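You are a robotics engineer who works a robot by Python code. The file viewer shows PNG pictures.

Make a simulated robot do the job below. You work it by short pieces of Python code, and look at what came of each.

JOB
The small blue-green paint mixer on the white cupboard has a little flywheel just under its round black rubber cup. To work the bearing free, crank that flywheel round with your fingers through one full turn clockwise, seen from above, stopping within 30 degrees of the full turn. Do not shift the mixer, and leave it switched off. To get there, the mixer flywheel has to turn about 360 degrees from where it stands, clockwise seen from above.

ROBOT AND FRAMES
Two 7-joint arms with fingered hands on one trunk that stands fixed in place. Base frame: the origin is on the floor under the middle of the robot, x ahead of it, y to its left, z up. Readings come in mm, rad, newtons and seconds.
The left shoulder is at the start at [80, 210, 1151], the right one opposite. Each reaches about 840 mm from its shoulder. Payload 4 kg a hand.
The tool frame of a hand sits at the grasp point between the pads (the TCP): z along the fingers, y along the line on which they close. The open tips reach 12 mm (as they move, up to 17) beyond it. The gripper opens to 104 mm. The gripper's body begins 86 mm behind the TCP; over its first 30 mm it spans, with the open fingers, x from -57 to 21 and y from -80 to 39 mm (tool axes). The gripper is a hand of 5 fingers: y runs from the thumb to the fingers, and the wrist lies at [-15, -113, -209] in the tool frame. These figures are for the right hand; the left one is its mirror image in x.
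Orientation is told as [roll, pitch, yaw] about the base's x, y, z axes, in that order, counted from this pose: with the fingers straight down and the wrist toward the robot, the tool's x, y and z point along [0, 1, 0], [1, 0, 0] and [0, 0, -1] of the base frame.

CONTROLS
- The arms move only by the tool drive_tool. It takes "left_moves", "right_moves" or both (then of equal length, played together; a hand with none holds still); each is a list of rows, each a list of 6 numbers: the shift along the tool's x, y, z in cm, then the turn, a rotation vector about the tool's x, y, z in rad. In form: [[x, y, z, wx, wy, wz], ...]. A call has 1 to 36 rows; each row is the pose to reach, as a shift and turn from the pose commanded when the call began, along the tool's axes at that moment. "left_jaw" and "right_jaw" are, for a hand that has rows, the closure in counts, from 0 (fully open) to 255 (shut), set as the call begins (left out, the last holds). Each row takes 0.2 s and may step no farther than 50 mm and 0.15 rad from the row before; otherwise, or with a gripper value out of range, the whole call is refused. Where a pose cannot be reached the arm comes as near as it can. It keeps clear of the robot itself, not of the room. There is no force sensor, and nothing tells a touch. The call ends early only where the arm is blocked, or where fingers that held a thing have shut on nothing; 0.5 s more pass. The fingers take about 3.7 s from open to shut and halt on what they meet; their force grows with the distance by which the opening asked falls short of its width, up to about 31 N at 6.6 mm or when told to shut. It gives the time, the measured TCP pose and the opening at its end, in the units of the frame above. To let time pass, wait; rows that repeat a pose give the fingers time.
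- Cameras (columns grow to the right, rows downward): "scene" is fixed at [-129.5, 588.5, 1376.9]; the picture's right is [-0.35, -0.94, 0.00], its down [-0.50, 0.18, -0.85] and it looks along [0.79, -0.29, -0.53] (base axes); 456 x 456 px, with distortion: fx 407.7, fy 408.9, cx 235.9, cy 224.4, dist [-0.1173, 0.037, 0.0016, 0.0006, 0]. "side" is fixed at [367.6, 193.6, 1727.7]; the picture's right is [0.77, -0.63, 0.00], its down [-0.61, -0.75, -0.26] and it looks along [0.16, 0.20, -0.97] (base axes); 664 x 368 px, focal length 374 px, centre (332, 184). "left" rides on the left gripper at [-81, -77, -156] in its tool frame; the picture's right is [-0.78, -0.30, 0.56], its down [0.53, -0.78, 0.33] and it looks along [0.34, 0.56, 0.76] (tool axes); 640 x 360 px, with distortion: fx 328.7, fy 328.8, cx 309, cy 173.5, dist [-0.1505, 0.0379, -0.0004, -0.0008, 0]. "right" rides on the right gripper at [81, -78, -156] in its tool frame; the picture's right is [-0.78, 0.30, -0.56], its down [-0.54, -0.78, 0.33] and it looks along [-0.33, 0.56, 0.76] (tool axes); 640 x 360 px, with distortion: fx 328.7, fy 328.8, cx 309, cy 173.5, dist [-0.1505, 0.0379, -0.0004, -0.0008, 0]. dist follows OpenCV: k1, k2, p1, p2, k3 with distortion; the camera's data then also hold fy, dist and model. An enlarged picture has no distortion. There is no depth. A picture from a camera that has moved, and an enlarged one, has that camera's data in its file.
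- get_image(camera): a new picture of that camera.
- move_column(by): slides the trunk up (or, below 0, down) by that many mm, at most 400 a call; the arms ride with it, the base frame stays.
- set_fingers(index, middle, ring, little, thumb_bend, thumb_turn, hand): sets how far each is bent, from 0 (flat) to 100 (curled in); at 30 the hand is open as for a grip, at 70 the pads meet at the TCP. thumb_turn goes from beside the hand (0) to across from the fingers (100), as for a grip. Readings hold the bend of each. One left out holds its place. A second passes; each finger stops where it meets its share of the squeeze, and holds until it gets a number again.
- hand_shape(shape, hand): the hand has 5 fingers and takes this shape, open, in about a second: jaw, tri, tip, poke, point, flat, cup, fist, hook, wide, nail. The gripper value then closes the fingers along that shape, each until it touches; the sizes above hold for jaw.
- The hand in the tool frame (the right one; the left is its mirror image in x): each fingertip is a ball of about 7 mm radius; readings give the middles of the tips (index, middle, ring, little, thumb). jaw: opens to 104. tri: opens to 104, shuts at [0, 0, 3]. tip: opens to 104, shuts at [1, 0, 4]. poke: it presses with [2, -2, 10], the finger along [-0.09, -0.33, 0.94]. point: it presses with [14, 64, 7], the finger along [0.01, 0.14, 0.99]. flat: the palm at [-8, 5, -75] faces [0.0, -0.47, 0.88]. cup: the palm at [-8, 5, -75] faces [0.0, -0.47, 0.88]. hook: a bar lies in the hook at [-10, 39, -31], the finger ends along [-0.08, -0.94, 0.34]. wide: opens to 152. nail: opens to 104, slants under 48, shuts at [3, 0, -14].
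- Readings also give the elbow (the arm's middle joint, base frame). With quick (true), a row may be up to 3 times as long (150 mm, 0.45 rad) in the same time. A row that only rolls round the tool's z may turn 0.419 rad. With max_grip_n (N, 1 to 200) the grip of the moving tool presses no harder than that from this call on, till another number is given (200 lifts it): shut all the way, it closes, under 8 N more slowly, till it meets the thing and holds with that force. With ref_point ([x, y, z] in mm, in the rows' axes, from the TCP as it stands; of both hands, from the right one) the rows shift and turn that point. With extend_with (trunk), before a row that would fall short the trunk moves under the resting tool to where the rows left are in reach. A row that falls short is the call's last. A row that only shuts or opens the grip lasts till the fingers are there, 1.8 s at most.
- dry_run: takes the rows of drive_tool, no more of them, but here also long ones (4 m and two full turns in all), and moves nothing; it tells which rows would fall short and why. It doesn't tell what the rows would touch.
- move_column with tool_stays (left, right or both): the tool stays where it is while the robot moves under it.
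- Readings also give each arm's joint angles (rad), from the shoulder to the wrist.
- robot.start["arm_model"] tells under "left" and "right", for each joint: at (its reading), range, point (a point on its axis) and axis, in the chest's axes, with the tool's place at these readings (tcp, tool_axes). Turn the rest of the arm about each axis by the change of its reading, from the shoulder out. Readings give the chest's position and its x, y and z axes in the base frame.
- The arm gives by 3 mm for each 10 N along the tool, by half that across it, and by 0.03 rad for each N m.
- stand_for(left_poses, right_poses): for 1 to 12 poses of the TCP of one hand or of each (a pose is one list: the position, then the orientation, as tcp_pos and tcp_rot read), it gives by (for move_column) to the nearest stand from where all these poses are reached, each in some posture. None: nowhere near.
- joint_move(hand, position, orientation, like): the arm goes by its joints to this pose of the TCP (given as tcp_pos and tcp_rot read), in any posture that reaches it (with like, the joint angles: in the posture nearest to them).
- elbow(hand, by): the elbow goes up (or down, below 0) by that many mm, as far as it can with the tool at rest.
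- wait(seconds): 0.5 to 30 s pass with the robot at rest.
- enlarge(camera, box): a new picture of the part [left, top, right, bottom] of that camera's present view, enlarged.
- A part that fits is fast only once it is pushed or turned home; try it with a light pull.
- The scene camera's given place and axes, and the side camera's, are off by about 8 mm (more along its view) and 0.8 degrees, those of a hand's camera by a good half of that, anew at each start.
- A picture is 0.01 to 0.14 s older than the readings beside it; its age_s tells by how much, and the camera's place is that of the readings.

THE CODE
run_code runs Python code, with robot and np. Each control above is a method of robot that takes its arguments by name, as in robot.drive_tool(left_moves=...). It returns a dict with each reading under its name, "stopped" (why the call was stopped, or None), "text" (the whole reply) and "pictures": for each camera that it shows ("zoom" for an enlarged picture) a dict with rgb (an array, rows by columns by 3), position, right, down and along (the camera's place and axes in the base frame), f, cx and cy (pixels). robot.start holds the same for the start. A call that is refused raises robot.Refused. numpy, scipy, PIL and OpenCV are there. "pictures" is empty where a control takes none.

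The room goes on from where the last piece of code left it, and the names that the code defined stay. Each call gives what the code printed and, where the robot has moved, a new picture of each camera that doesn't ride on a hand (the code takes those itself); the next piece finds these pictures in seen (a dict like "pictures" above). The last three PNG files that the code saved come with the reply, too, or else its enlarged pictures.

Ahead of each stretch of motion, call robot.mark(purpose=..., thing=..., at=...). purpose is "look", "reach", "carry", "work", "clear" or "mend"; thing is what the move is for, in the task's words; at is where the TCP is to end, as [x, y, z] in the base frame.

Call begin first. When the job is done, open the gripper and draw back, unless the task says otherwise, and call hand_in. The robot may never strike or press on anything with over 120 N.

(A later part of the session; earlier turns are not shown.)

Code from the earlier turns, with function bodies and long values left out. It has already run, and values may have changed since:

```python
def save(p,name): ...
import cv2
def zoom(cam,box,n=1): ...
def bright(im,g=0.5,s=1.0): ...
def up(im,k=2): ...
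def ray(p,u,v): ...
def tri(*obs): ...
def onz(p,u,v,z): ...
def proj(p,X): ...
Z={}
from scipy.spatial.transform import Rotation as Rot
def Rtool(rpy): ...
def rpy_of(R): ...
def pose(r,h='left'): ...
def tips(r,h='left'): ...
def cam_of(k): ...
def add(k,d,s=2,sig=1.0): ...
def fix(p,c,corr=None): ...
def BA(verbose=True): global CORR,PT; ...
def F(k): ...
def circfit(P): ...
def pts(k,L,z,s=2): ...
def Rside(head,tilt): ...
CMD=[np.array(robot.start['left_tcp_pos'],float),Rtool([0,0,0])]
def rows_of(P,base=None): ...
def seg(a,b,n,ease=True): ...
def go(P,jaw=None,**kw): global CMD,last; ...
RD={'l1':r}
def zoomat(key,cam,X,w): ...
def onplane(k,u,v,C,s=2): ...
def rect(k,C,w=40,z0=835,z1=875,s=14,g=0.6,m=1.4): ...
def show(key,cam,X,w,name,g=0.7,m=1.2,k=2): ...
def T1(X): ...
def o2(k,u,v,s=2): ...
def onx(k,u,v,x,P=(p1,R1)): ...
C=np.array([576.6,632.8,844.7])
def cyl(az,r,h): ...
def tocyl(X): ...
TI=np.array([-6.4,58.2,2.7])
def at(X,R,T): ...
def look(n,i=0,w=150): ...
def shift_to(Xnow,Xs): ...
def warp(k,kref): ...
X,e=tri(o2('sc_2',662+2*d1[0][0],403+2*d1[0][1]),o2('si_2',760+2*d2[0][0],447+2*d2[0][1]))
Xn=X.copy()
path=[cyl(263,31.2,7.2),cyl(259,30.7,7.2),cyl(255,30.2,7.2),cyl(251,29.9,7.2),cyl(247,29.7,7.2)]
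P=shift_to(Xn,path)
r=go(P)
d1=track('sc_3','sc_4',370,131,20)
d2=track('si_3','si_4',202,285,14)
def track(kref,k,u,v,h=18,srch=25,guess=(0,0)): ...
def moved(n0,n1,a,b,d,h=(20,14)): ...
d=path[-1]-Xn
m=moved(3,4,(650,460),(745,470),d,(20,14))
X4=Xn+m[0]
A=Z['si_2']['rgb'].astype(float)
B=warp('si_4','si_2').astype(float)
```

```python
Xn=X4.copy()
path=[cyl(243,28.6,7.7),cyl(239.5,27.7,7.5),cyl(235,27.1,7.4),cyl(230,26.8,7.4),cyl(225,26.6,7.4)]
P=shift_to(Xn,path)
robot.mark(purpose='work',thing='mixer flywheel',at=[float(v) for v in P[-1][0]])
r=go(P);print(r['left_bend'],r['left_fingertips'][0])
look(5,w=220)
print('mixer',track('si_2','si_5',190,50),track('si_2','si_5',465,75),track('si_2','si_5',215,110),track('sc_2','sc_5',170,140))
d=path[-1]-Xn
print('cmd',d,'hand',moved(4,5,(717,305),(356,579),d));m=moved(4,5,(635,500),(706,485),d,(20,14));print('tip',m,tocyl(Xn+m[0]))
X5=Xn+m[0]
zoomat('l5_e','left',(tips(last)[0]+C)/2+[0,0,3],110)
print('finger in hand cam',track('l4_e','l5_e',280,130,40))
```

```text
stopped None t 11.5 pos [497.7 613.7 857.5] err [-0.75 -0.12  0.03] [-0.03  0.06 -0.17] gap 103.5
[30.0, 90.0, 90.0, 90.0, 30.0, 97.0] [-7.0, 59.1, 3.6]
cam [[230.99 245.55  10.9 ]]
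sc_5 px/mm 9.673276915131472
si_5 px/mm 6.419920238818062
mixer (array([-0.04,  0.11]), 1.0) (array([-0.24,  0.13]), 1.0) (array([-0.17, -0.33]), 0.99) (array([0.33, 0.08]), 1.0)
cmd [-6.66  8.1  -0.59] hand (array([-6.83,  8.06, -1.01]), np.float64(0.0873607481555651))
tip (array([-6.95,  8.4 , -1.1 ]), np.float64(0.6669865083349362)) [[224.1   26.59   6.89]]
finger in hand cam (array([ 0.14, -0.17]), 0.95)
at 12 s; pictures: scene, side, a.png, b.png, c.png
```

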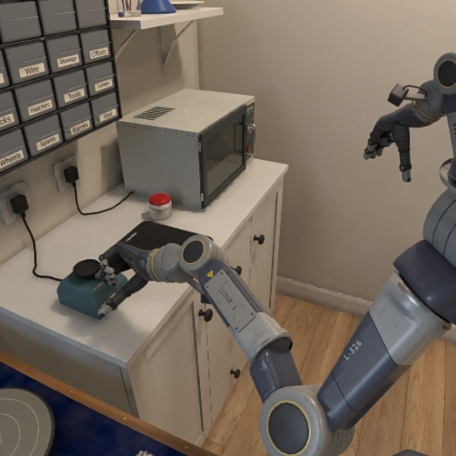

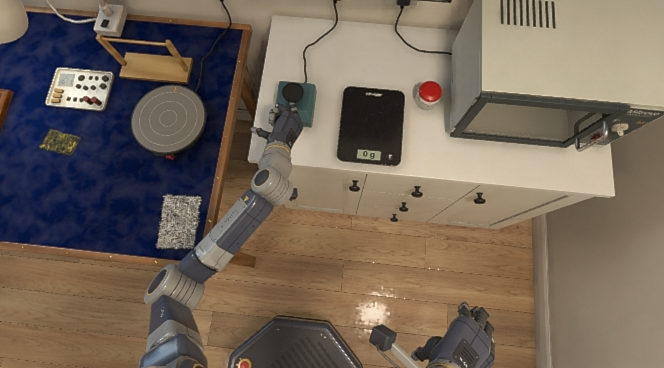

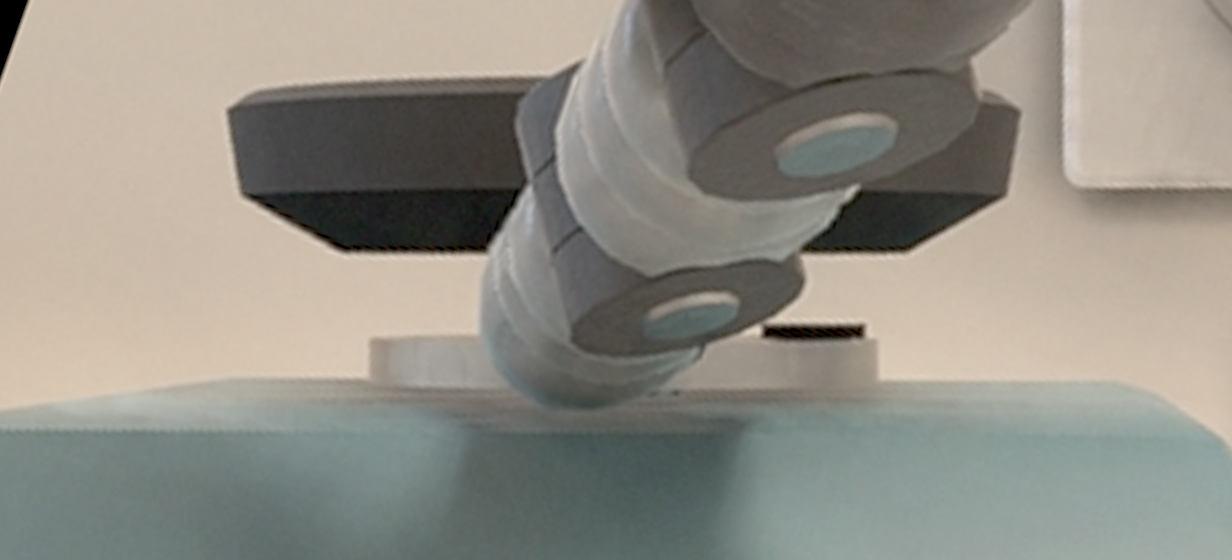

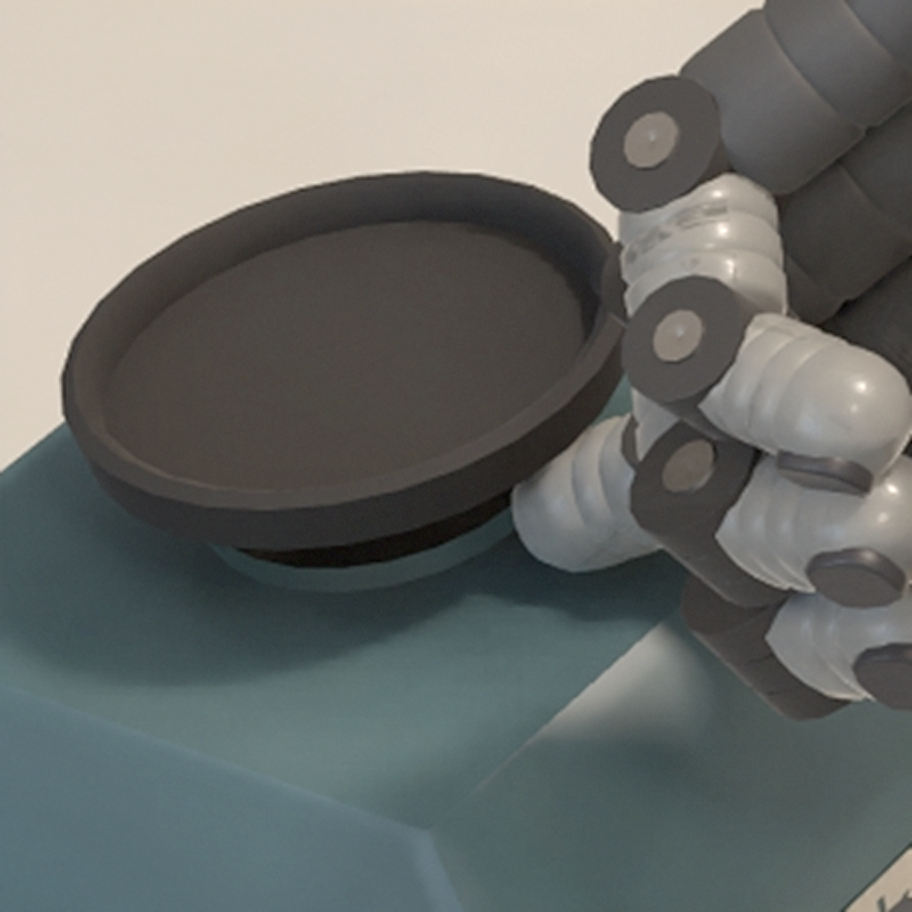

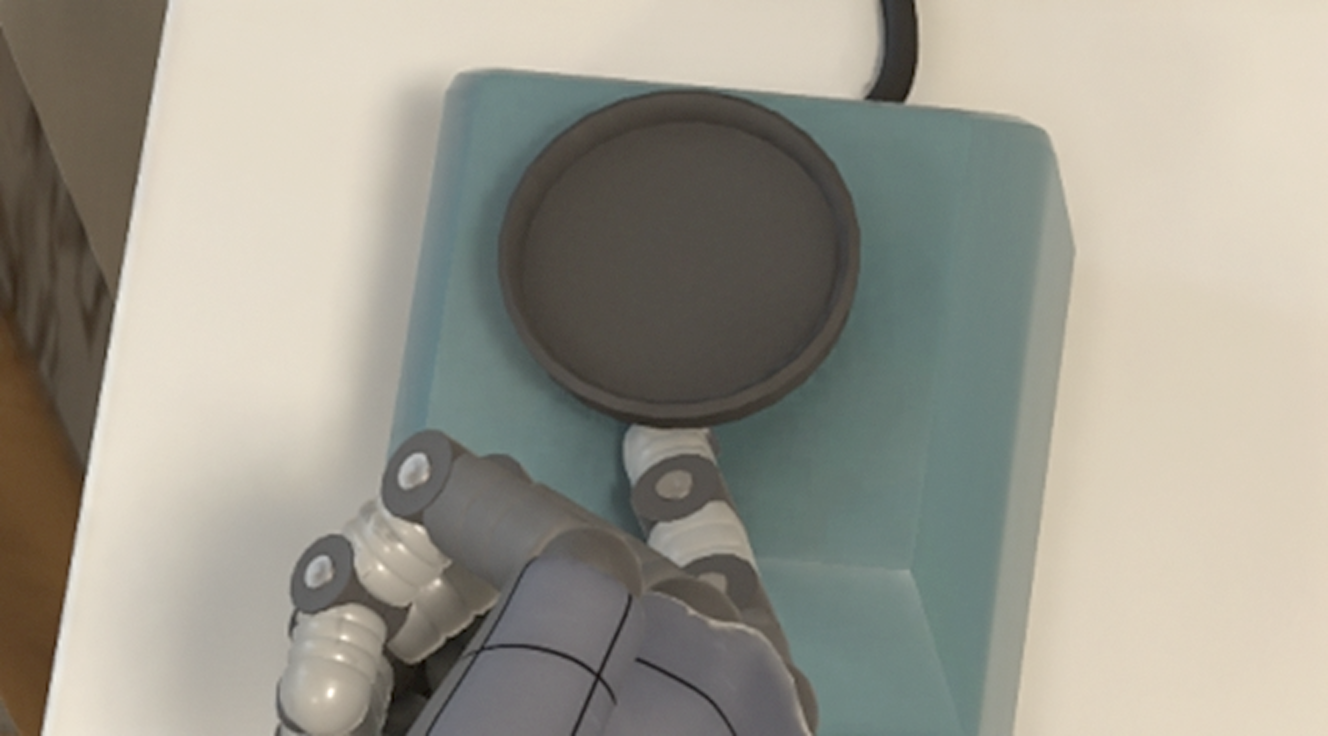

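```python
Xn=cyl(224.3,26.7,6.95)
path=[cyl(223,26.0,7.0),cyl(221,25.3,7.0),cyl(218,24.8,7.0),cyl(214,24.5,7.0),cyl(210,24.4,7.0)]
P=shift_to(Xn,path)
robot.mark(purpose='work',thing='mixer flywheel',at=[float(v) for v in P[-1][0]])
r=go(P);print(r['left_bend'],r['left_fingertips'][0])
look(6,w=220)
print('mixer',track('si_2','si_6',190,50),track('si_2','si_6',465,75),track('si_2','si_6',215,110),track('sc_2','sc_6',170,140))
d=path[-1]-Xn
mh=moved(5,6,(678,336),(318,570),d)
print('cmd',d,'hand',mh,tocyl(Xn+mh[0]));m=moved(5,6,(585,535),(674,478),d,(20,14));print('tip',m,tocyl(Xn+m[0]))
X6=Xn+mh[0]
zoomat('l6_e','left',(tips(last)[0]+C)/2+[0,0,3],110)
print('finger in hand cam',track('l4_e','l6_e',280,130,40))
```

```text
stopped None t 13.0 pos [496.3 619.2 859.6] err [-0.12 -1.07  2.08] [-0.2  -0.11 -0.46] gap 102.9
[30.0, 90.0, 90.0, 90.0, 30.0, 97.0] [-7.1, 58.3, 2.9]
cam [[229.54 242.48  11.2 ]]
sc_6 px/mm 9.699319311148178
si_6 px/mm 6.42598081401526
mixer (array([-0.06,  0.06]), 1.0) (array([-0.27,  0.13]), 1.0) (array([-0.23, -0.41]), 0.99) (array([0.4 , 0.08]), 1.0)
cmd [-2.02  6.45  0.05] hand (array([-1.96,  6.04, -0.04]), np.float64(0.2087795049807887)) [[210.89  24.55   6.91]]
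tip (array([-2.32,  5.85, -0.79]), np.float64(1.235463754433342)) [[210.85  24.96   6.16]]
finger in hand cam (array([5.86, 1.93]), 0.93)
at 13 s; pictures: scene, side, a.png, b.png, c.png
```

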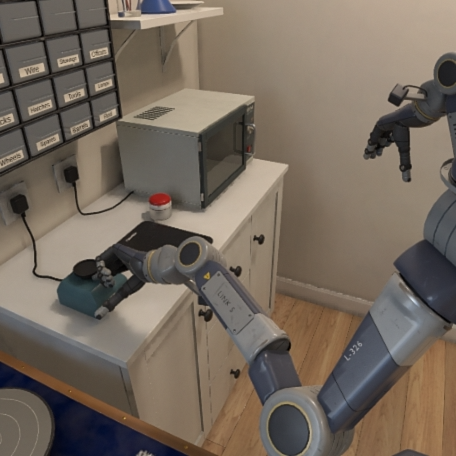

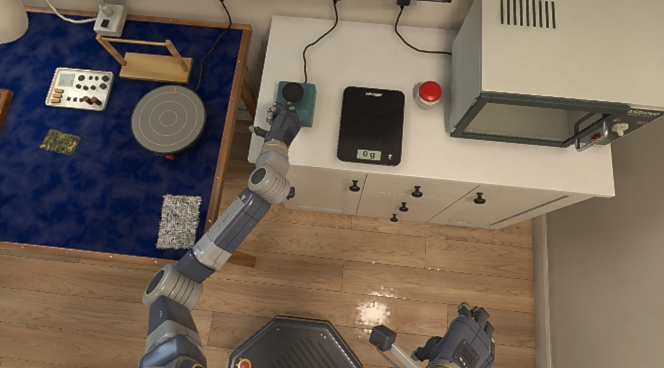

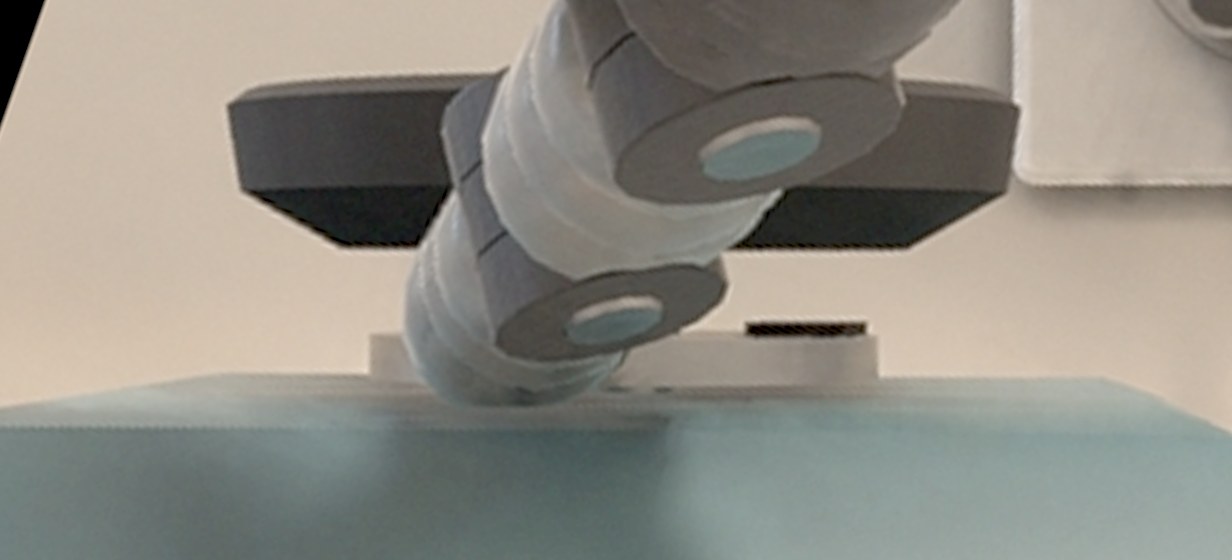

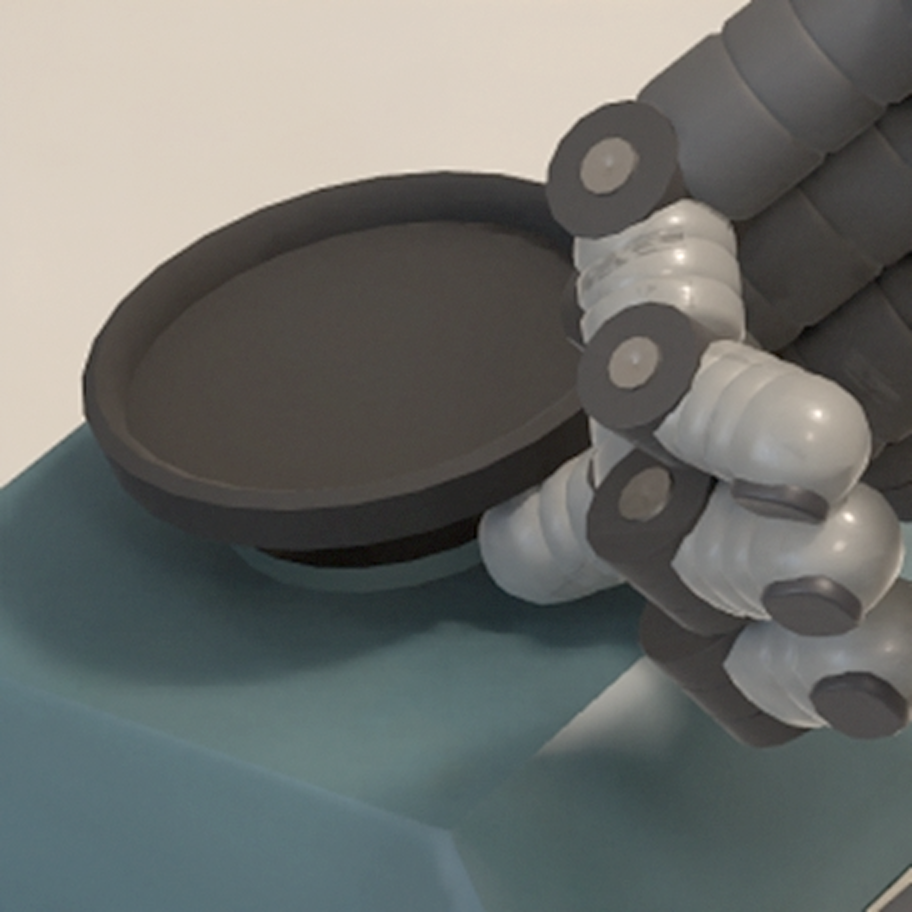

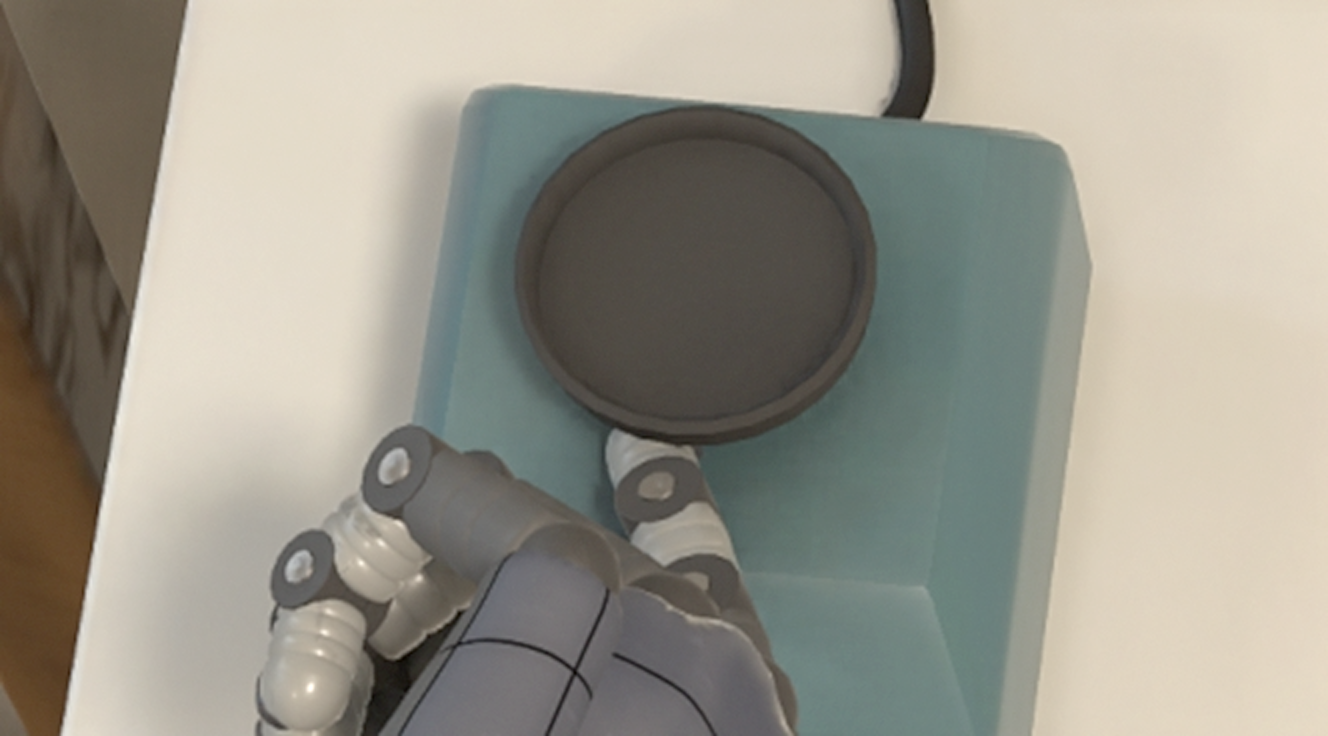

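```python
from scipy.ndimage import map_coordinates, gaussian_filter1d
def outline(k,az,h,r0=26,r1=30):
    f=F(k);G=cv2.cvtColor(f['rgb'],cv2.COLOR_RGB2GRAY).astype(float);out=[]
    rs=np.arange(r0,r1,0.02)
    for a in az:
        q=proj(f,np.array([cyl(a,r,h) for r in rs]));g=map_coordinates(G,[q[:,1],q[:,0]],order=1)
        lo=g[:30].mean();hi=g[-30:].mean();out.append(r1-np.sum((g-lo)/(hi-lo))*0.02)
    return np.array(out)
def phase(k,az,h,Ns=(24,28,32,36,40,48),**kw):
    o=outline(k,az,h,**kw);t=(az-az.mean())/50;res=[]
    for N in Ns:
        A=np.c_[np.vander(t,6),np.cos(np.radians(N*az)),np.sin(np.radians(N*az))];s=np.linalg.lstsq(A,o,rcond=None)[0]
        res.append((N,round(float(np.hypot(*s[-2:])),3),round(float(np.degrees(np.arctan2(s[-1],s[-2]))/N),1)))
    return res
for n in (2,3,4,5,6):
    print(n,'side',phase('si_%d'%n,np.arange(75,165,0.5),20.6))
    print(n,'side',phase('si_%d'%n,np.arange(-50,30,0.5),20.6))
    print(n,'scene',phase('sc_%d'%n,np.arange(-15,65,0.5),20.6,r1=31))
```

```text
2 side [(24, 0.033, 6.4), (28, 0.057, 6.2), (32, 0.029, -4.8), (36, 0.003, -4.7), (40, 0.021, -4.0), (48, 0.019, 3.0)]
2 side [(24, 0.04, 7.5), (28, 0.046, 6.2), (32, 0.046, -4.6), (36, 0.026, -1.9), (40, 0.012, -2.4), (48, 0.028, -1.9)]
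2 scene [(24, 0.661, -1.1), (28, 0.836, -5.6), (32, 0.789, 2.4), (36, 0.807, -1.5), (40, 0.784, 4.4), (48, 0.679, -1.8)]
3 side [(24, 0.018, 6.5), (28, 0.057, -6.3), (32, 0.013, -4.7), (36, 0.019, 4.4), (40, 0.008, 2.2), (48, 0.015, -2.0)]
3 side [(24, 0.039, -4.9), (28, 0.074, 6.3), (32, 0.037, -4.7), (36, 0.039, -3.9), (40, 0.016, -1.0), (48, 0.014, -1.4)]
3 scene [(24, 0.222, -6.5), (28, 0.27, 3.7), (32, 0.327, -0.6), (36, 0.365, -3.4), (40, 0.38, 3.2), (48, 0.417, -1.8)]
4 side [(24, 0.023, 7.0), (28, 0.026, 5.7), (32, 0.008, -2.1), (36, 0.017, -3.6), (40, 0.019, 0.9), (48, 0.013, -1.0)]
4 side [(24, 0.034, -0.6), (28, 0.047, -5.8), (32, 0.052, -4.7), (36, 0.028, -1.7), (40, 0.03, 1.5), (48, 0.012, -3.3)]
4 scene [(24, 0.021, 3.0), (28, 0.064, -6.2), (32, 0.009, -3.2), (36, 0.012, -4.2), (40, 0.001, -3.6), (48, 0.01, 0.1)]
5 side [(24, 0.02, -3.1), (28, 0.016, 1.0), (32, 0.021, 2.0), (36, 0.007, -1.0), (40, 0.014, -1.3), (48, 0.019, 1.8)]
5 side [(24, 0.034, -4.0), (28, 0.056, -6.4), (32, 0.047, -4.0), (36, 0.037, -1.5), (40, 0.039, 1.2), (48, 0.01, 1.9)]
5 scene [(24, 0.021, 2.8), (28, 0.063, -6.0), (32, 0.005, -0.6), (36, 0.007, -3.1), (40, 0.013, 3.9), (48, 0.009, -1.2)]
6 side [(24, 0.049, -3.8), (28, 0.015, -6.4), (32, 0.029, -5.3), (36, 0.039, -3.8), (40, 0.041, -0.6), (48, 0.007, 0.1)]
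6 side [(24, 0.014, -1.7), (28, 0.05, -6.4), (32, 0.044, -4.5), (36, 0.026, -0.5), (40, 0.024, 1.3), (48, 0.019, 1.6)]
6 scene [(24, 0.018, 2.6), (28, 0.062, -5.9), (32, 0.011, -2.1), (36, 0.006, -4.2), (40, 0.01, 4.2), (48, 0.007, 0.0)]
at 13 s; pictures: none, as the robot has not moved
```

```python
def Rz(a): return Rot.from_euler('z',a,degrees=True).as_matrix()
def facemap(k,X,R,w,s=8):
    f=F(k);g=np.arange(-w*s,w*s+1)/s;U,V=np.meshgrid(g,g)
    Q=X+U[...,None]*R[:,1]+V[...,None]*R[:,2]
    q=proj(f,Q.reshape(-1,3)).reshape(U.shape+(2,)).astype(np.float32)
    return cv2.remap(cv2.cvtColor(f['rgb'],cv2.COLOR_RGB2GRAY).astype(np.float32),q[...,0],q[...,1],cv2.INTER_CUBIC)
def findpin(cam,X,R,rad,w=7):
    k={'scene':'sc_tmp','side':'si_tmp'}[cam];zoomat(k,cam,X,50 if cam=='scene' else 70)
    I=facemap(k,X,R,w);s=8;n=int((rad+1.3)*s);g=np.arange(-n,n+1)/s;U,V=np.meshgrid(g,g);rr=np.hypot(U,V)
    I=np.log(np.maximum(I,1)+5);I=cv2.GaussianBlur(I,(0,0),1.5);gy,gx=np.gradient(I);mg=np.hypot(gx,gy);gx/=mg+0.02;gy/=mg+0.02
    W=np.exp(-(rr-rad)**2/(2*0.3**2))/(rr+1e-6)
    m=cv2.matchTemplate(gx.astype(np.float32),(-W*U).astype(np.float32),cv2.TM_CCORR)+cv2.matchTemplate(gy.astype(np.float32),(-W*V).astype(np.float32),cv2.TM_CCORR)
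    j,i=np.unravel_index(m.argmax(),m.shape);Y=X+((i+n)/s-w)*R[:,1]+((j+n)/s-w)*R[:,2]
    f=F(k);return (f,*proj(f,Y)[0]),float(m.max()/(W*rr).sum())
PINS={'lD':(((633,362),(298,567)),2.5),'lP':(((609,166),(393,466)),2.8)}
R6=CMD[1].copy();X6=cyl(210.9,24.55,6.9)   # undeflected index tip
PO={}
for n,((a,b),rad) in PINS.items():
    X=tri(o2('sc_6',*a),o2('si_6',*b))[0];A=findpin('scene',X,R6,rad);B=findpin('side',X,R6,rad);Y,e=tri(A[0],B[0]);print(n,X,Y,e,A[1],B[1]);PO[n]=(R6.T@(Y-X6),rad)
print(PO)
def tipnow(Xg,R=None):
    R=CMD[1] if R is None else R;out=[]
    for n,(o,rad) in PO.items():
        X=Xg+R@o;A=findpin('scene',X,R,rad);B=findpin('side',X,R,rad);Y,e=tri(A[0],B[0]);print('  pin',n,tocyl(Y-R@o)[0],'miss %.2f'%e[0],'q %.2f %.2f'%(A[1],B[1]));out.append(Y-R@o)
    return np.mean(out,0)
u,v=proj(F('l6_full'),C+[0,0,10])[0];HB=[int(u-85),int(v-48),int(u+85),int(v+48)]
Z['l6_h']=zoom('left',HB)
def orbit(Xn,steps):
    # steps: (az,r,h,dyaw) for the index tip
    return [(cyl(a,r,h)+Rz(dy)@(CMD[0]-Xn),Rz(dy)@CMD[1]) for a,r,h,dy in steps]
print(robot.dry_run(left_moves=rows_of(orbit(X6,[(210.9-a,24.55,6.9,-a) for a in range(5,91,5)])))['text'])
P=orbit(X6,[(210.9-a,24.55,6.9,-a) for a in (2,6,10,14,18,22,26,30,32)])
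robot.mark(purpose='work',thing='mixer flywheel',at=[float(v) for v in P[-1][0]])
r=go(P);look(7,w=220)
X7=tipnow(cyl(178.9,24.55,6.9))
def mixer(n): print('mixer px',track('si_2','si_%d'%n,190,50)[0],track('si_2','si_%d'%n,465,75)[0],track('si_2','si_%d'%n,350,85)[0],'facets',phase('sc_%d'%n,np.arange(-15,65,0.5),20.6,r1=31,Ns=(28,)),phase('si_%d'%n,np.arange(-50,30,0.5),20.6,Ns=(28,)))
mixer(7)
Z['l7_e']=zoom('left',HB);print('finger in hand cam',track('l4_e','l7_e',280,130,40))
```

```text
lD [490.91 605.28 917.68] [491.07 605.19 917.13] [np.float64(0.22065189174105113), np.float64(0.22065189174116515)] 0.5021194279382937 0.4851492615340859
lP [509.18 604.36 927.16] [509.23 604.18 926.61] [np.float64(0.23609065757786832), np.float64(0.23609065757811754)] 0.4864213374628461 0.41542291323485797
{'lD': (array([ 51.58, -64.46, -43.11]), 2.5), 'lP': (array([ 59.57, -46.3 , -48.32]), 2.8)}
left hand would fall short: row 14, 15, 16, 17, 18 (row 14: joint 4 at its end (1 is at the shoulder); short by 7.0 mm and 0.07 rad; no clear posture reaches the last pose from here; with extend_with the robot looks for a place from which the rows are in reach)
left fingertips at the last pose, as now bent (base frame): [[563.0, 654.0, 852.0], [533.0, 726.0, 885.0], [535.0, 729.0, 900.0], [535.0, 727.0, 912.0], [565.0, 772.0, 858.0]]
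stopped None t 15.5 pos [500.  664.9 859.4] err [-1.96  0.24  1.88] [ 0.05  0.03 -0.43] gap 103.2
cam [[197.06 241.46  10.52]]
sc_7 px/mm 9.733333913878342
si_7 px/mm 6.417415728016689
  pin lD [176.53  25.43   6.58] miss 0.29 q 0.39 0.45
  pin lP [176.38  25.46   6.74] miss 0.38 q 0.35 0.46
mixer px [-0.14  0.02] [-0.22  0.13] [-0.21  0.18] facets [(28, 0.298, -1.0)] [(28, 0.061, -6.1)]
finger in hand cam (array([ 3.77, -1.52]), 0.91)
at 15 s; pictures: scene, side, a.png, b.png, c.png
```

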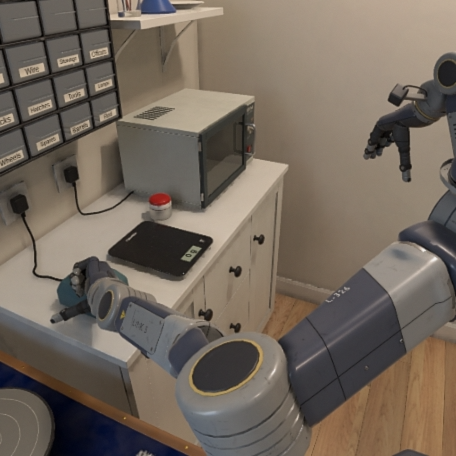

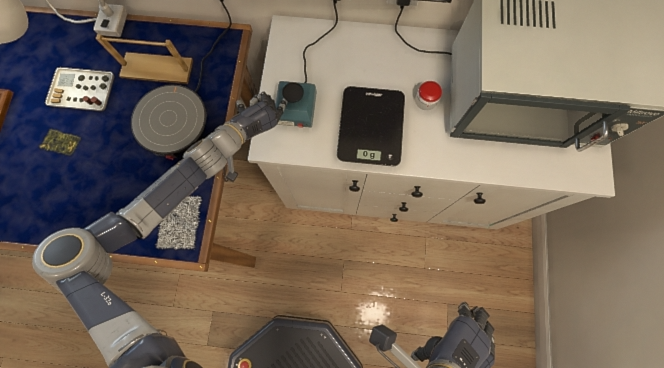

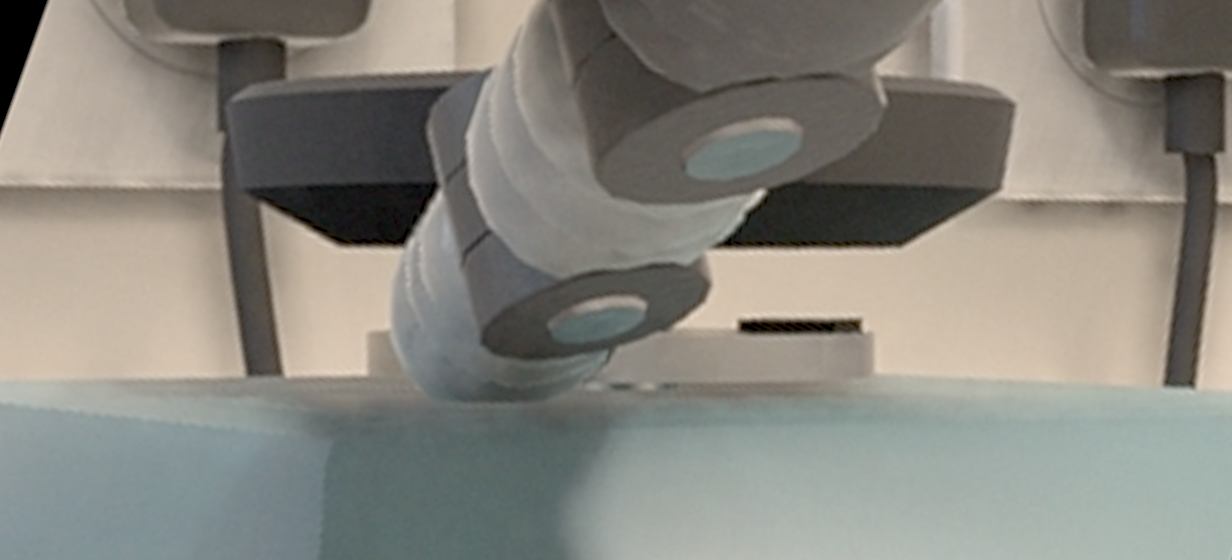

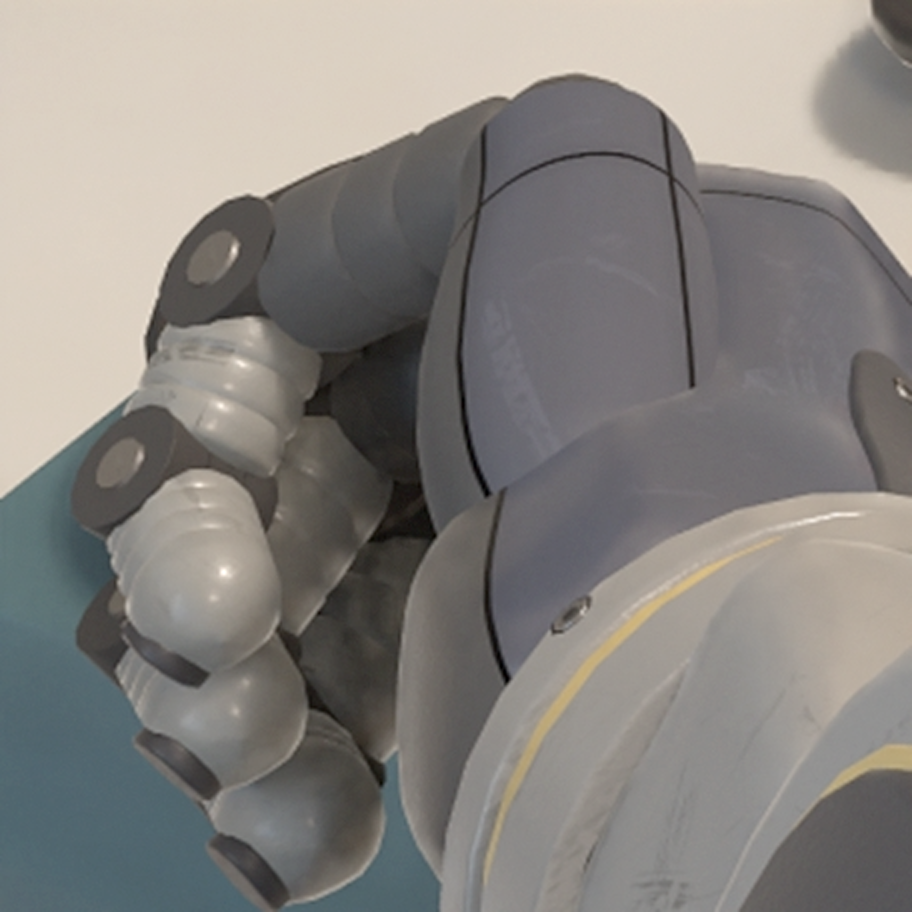

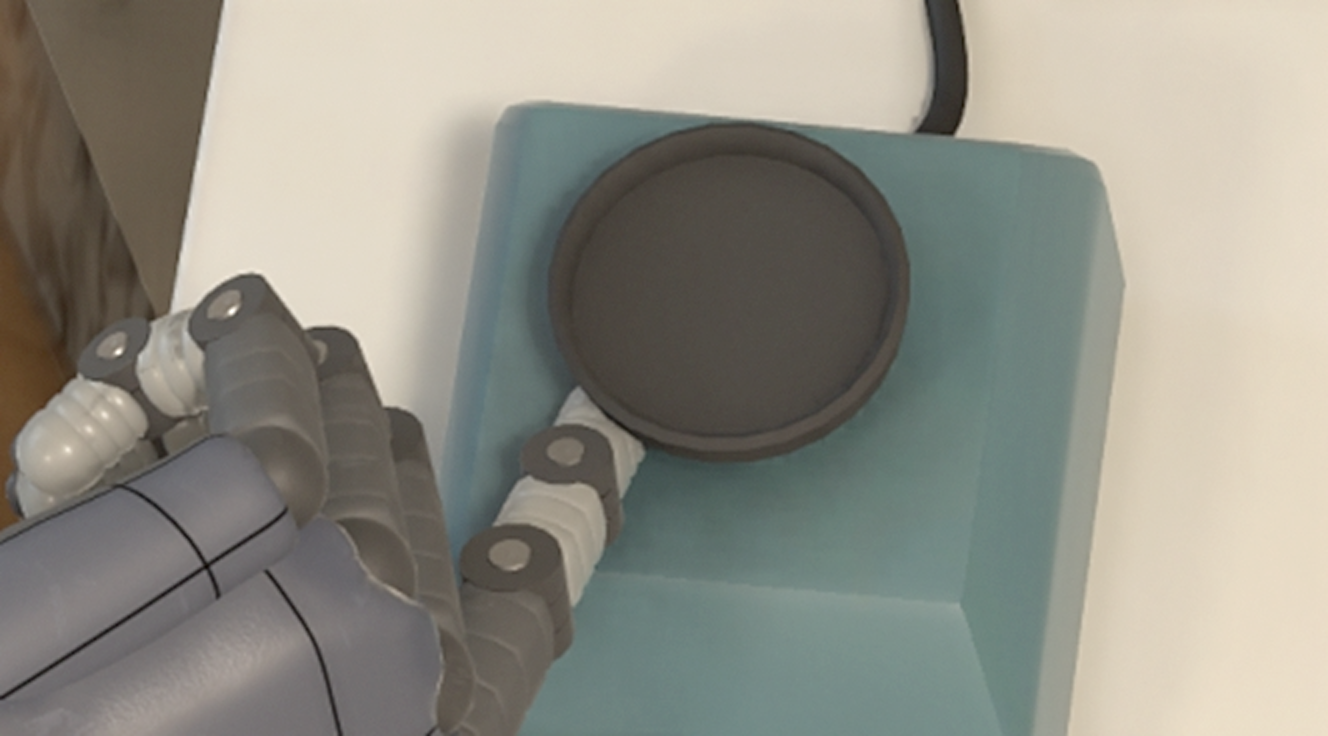

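```python
def rectf(k,w=24,z0=844,z1=860,s=26):
    f=F(k);n=np.r_[C[:2]-f['position'][:2],0];n/=np.linalg.norm(n);e=np.array([n[1],-n[0],0])
    U,V=np.meshgrid(np.arange(-w,w,1/s),np.arange(z1,z0,-1/s))
    X=np.r_[C[:2],0]+U[...,None]*e+V[...,None]*[0,0,1]
    q=proj(f,X.reshape(-1,3)).reshape(U.shape+(2,)).astype(np.float32)
    return cv2.remap(f['rgb'],q[...,0],q[...,1],cv2.INTER_CUBIC)
zoomat('l7_m','left',C+[0,0,6],110)
ks=['l1_b','l2_e','l5_e','l6_e','l7_m']
ims=[bright(rectf(k,z0=846,z1=855),0.8,1.7) for k in ks]
save(np.vstack(ims),'a.png')
for k in ks: print(k,tocyl(F(k)['position']))
```

```text
l1_b [[250.52 293.37   6.42]]
l2_e [[238.11 247.1   15.31]]
l5_e [[230.99 245.55  10.9 ]]
l6_e [[229.54 242.48  11.2 ]]
l7_m [[197.06 241.46  10.52]]
at 15 s; pictures: a.png
```

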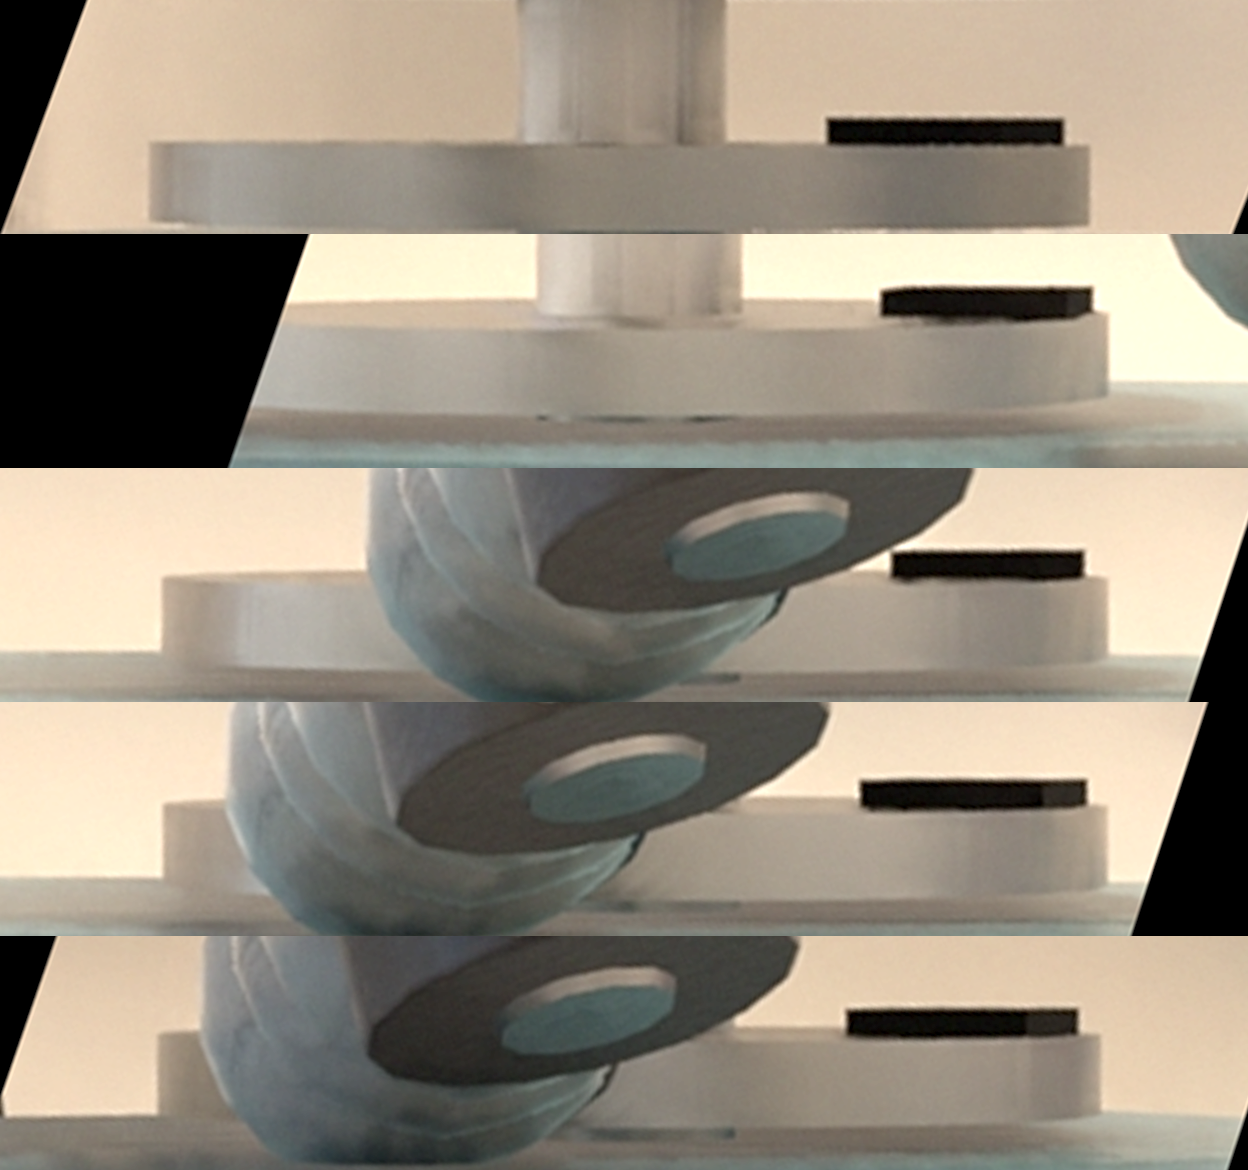

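```python
def ramp(n,e=2):
    v=np.minimum(1,np.minimum(np.arange(1,n+1),np.arange(n,0,-1))/(e+0.5));return np.cumsum(v)/v.sum()
a0,r0,h0=tocyl(X7)[0]
P=orbit(X7,[(a0+(138.5-a0)*t,r0+(24.8-r0)*min(1,2*t),h0+(6.8-h0)*t,-30*t) for t in ramp(11)])
print(robot.dry_run(left_moves=rows_of(P))['text'])
robot.mark(purpose='work',thing='mixer flywheel',at=[float(v) for v in P[-1][0]])
r=go(P);look(8,w=220);print(r['left_joint angles'],r['left_elbow'],r['chest position'])
X8=tipnow(cyl(138.5,24.8,6.8));mixer(8)
Z['l8_e']=zoom('left',HB);print('finger in hand cam',track('l4_e','l8_e',280,130,40))
zoomat('l8_m','left',C+[0,0,6],110)
save(np.vstack([rect('l8_d',C,w=44)[:,:1232],bright(rectf('l8_m',z0=846,z1=855),0.8,1.7)[:,8:1240]]),'a.png')
print('offset',X8-(CMD[0]+CMD[1]@TI))
```

```text
every row is in reach
left fingertips at the last pose, as now bent (base frame): [[557.0, 648.0, 852.0], [497.0, 697.0, 885.0], [497.0, 701.0, 901.0], [498.0, 699.0, 912.0], [504.0, 753.0, 858.0]]
stopped None t 18.1 pos [528.9 700.  859.9] err [-1.63 -0.08  2.24] [-0.1   0.44 -0.45] gap 102.9
cam [[166.76 241.34  12.39]]
sc_8 px/mm 9.694437166060338
si_8 px/mm 6.40552457442899
[1.265, 1.363, -2.265, 0.328, 0.377, 1.108, 0.012] [152.1, 499.6, 1100.4] [2.2, 1.1, 1151.4]
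  pin lD [139.56  24.79   7.62] miss 0.33 q 0.16 0.43
  pin lP [137.83  24.7    6.71] miss 0.35 q 0.17 0.40
mixer px [0.08 0.14] [-0.27  0.14] [-0.18  0.15] facets [(28, 0.067, -6.1)] [(28, 0.064, -5.9)]
finger in hand cam (array([ 6.92, -0.91]), 0.91)
offset [0.6  0.67 1.13]
at 18 s; pictures: scene, side, b.png, c.png, a.png
```

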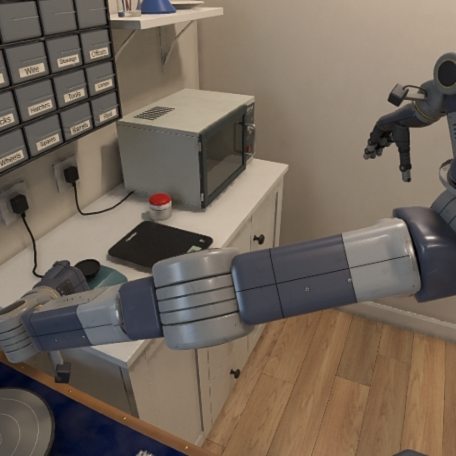

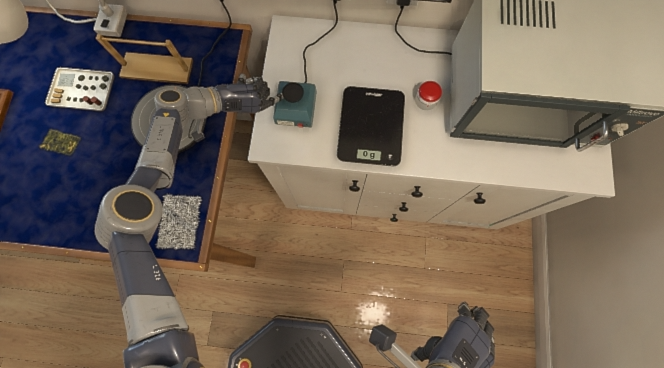

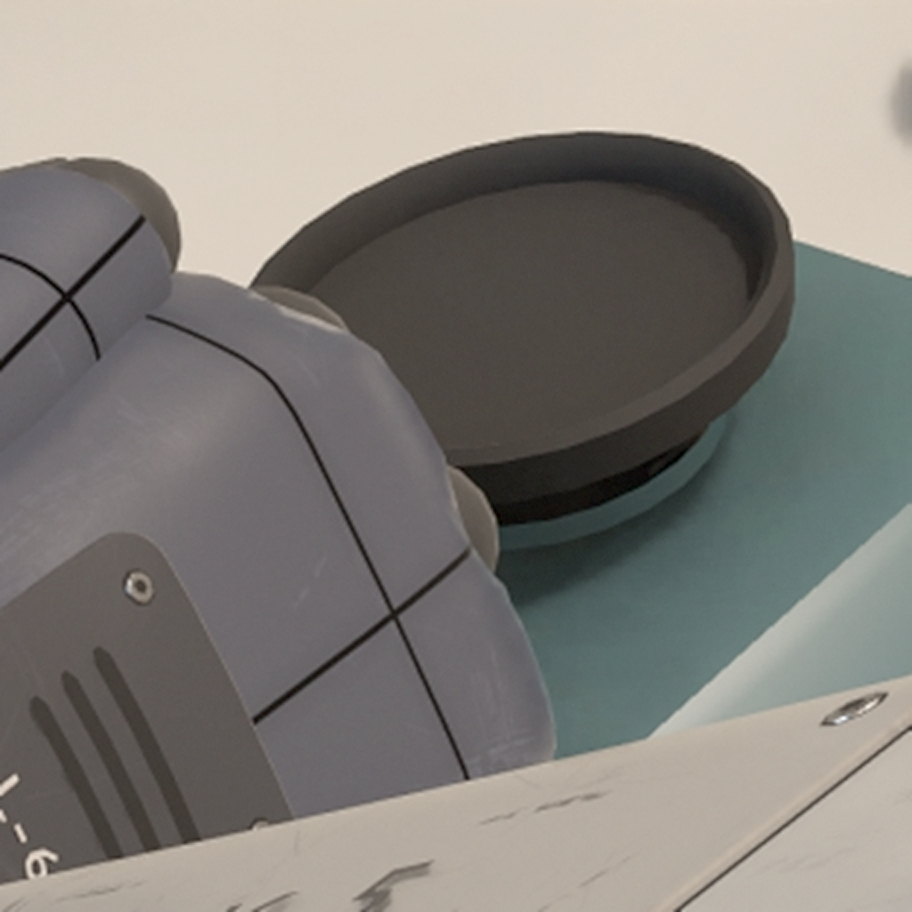

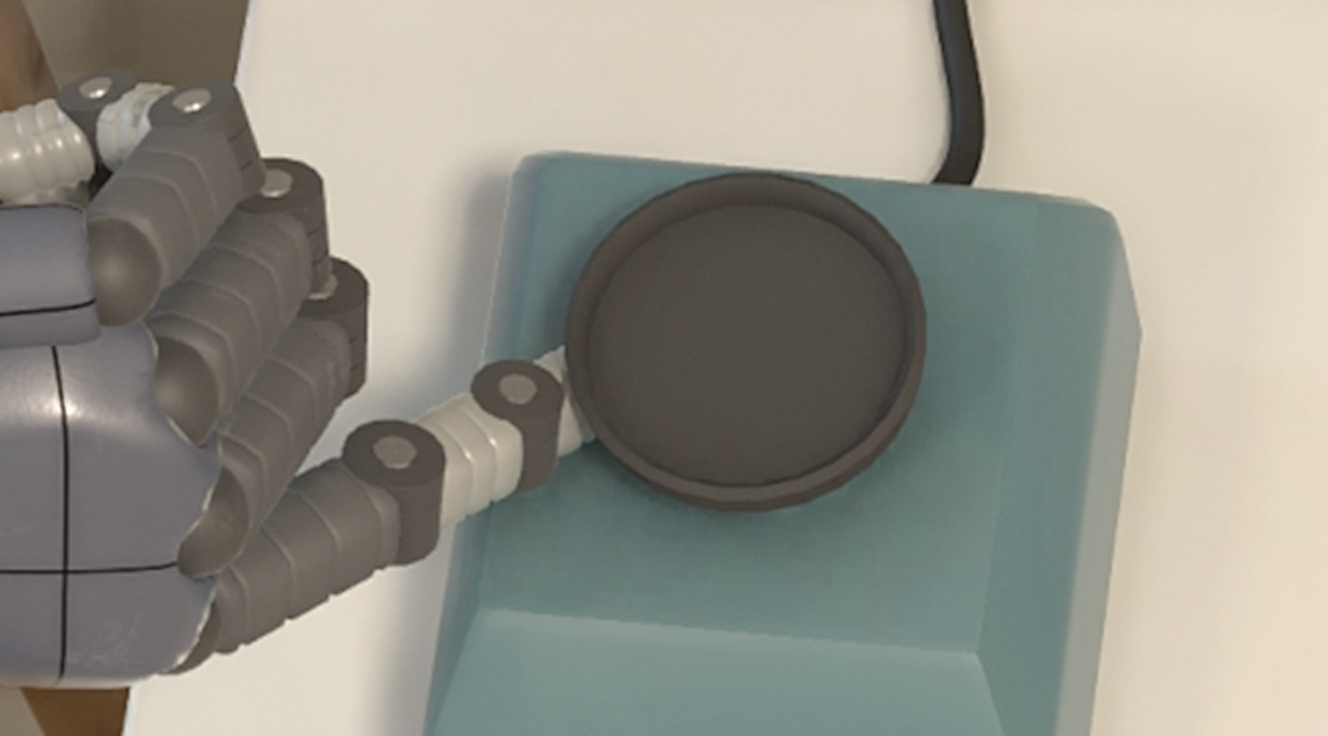

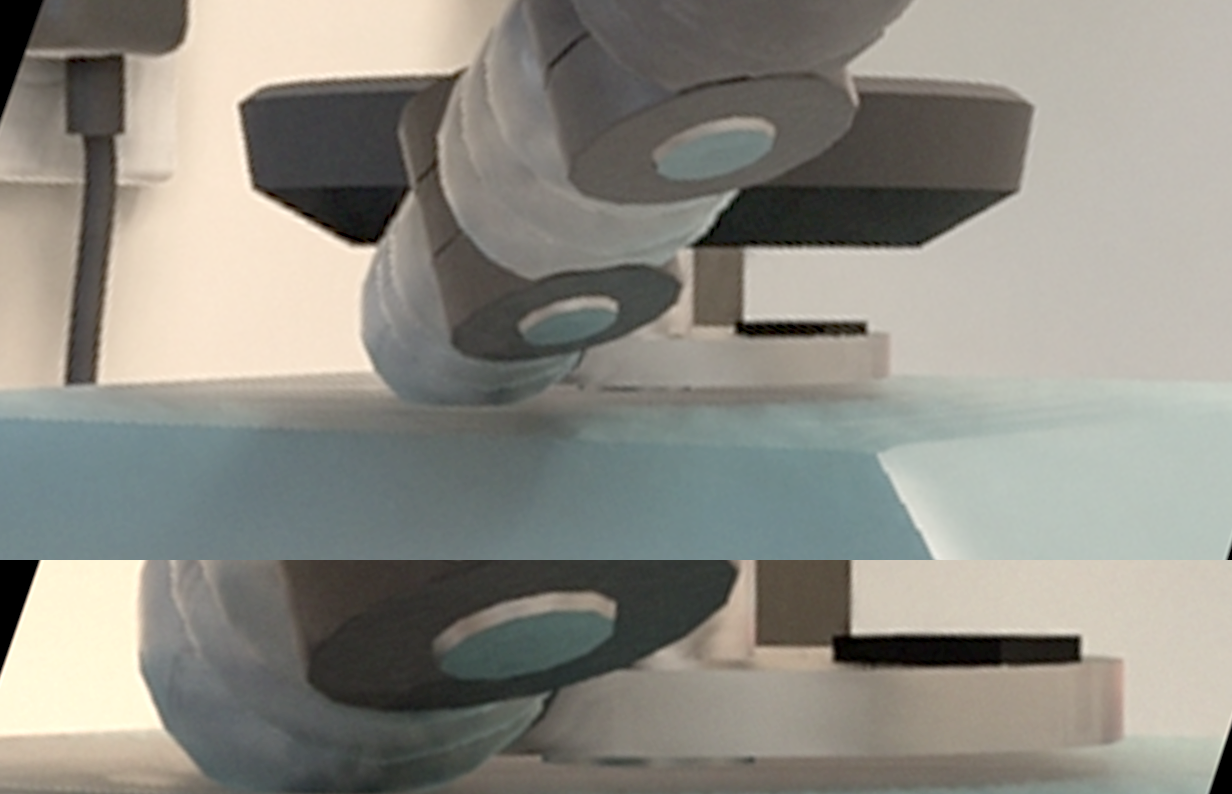

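```python
OFF=np.array([0.7,0.6,0.95])
def tp(az,r,h,head): return at(cyl(az,r,h)-OFF,Rside(head,27),TI)
print(tocyl(CMD[0]+CMD[1]@TI+OFF),np.degrees(rpy_of(CMD[1])))
def back(a0,hd0,a1,hd1,rend=27.6):
    P=[tp(a0,27,7.0,hd0),tp(a0+2,31,7.9,hd0+1.5)]
    n=int(np.ceil((hd1-hd0-3)/7.6))+2
    for i,t in enumerate(ramp(n,2)):
        e=min(1,(i+1)/2,(n-1-i)/2+0.0)
        P.append(tp(a0+2+(a1-a0-1)*t,32+6*e,8.3+2.4*e,hd0+1.5+(hd1-hd0-1.5)*t))
    P+=[tp(a1+0.5,29.5,7.5,hd1),tp(a1,rend,7.1,hd1)]
    return P
P=back(138.5,28,272,143)
print(len(P),robot.dry_run(left_moves=rows_of(P+[tp(271,24.8,6.8,143)]))['text'])
for p,R in P[::3]: print(p,'cam',p+R@[-81,-77,-156],'wrist',p+R@[15,-113,-209],'thumb',tocyl(p+R@[0,-60,2])[0])
```

```text
[[138.68  24.62   6.98]] [ 63.   0. -62.]
21 every row is in reach
left fingertips at the last pose, as now bent (base frame): [[576.0, 606.0, 851.0], [557.0, 531.0, 885.0], [553.0, 530.0, 900.0], [554.0, 531.0, 912.0], [503.0, 514.0, 858.0]]
[528.8  701.71 857.68] cam [337.45 687.18 856.33] wrist [317.34 717.26 965.93] thumb [121.22 143.52  12.07]
[507.01 696.68 861.38] cam [321.38 648.03 860.03] wrist [296.19 674.   969.63] thumb [133.25 153.84  15.77]
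[487.58 663.56 861.38] cam [333.92 548.62 860.03] wrist [300.8  563.2  969.63] thumb [156.2  153.38  15.77]
[483.13 625.72 861.38] cam [384.04 461.39 860.03] wrist [347.87 462.44 969.63] thumb [179.08 152.75  15.77]
[494.17 589.58 861.38] cam [464.22 400.04 860.03] wrist [430.31 387.4  969.63] thumb [201.91 151.9   15.77]
[518.56 561.21 861.38] cam [562.15 374.33 860.03] wrist [535.5  349.85 969.63] thumb [224.71 150.79  15.77]
[542.15 554.06 858.98] cam [636.19 386.79 857.63] wrist [617.43 355.85 967.23] thumb [240.18 144.75  13.37]
at 18 s; pictures: scene, side
```

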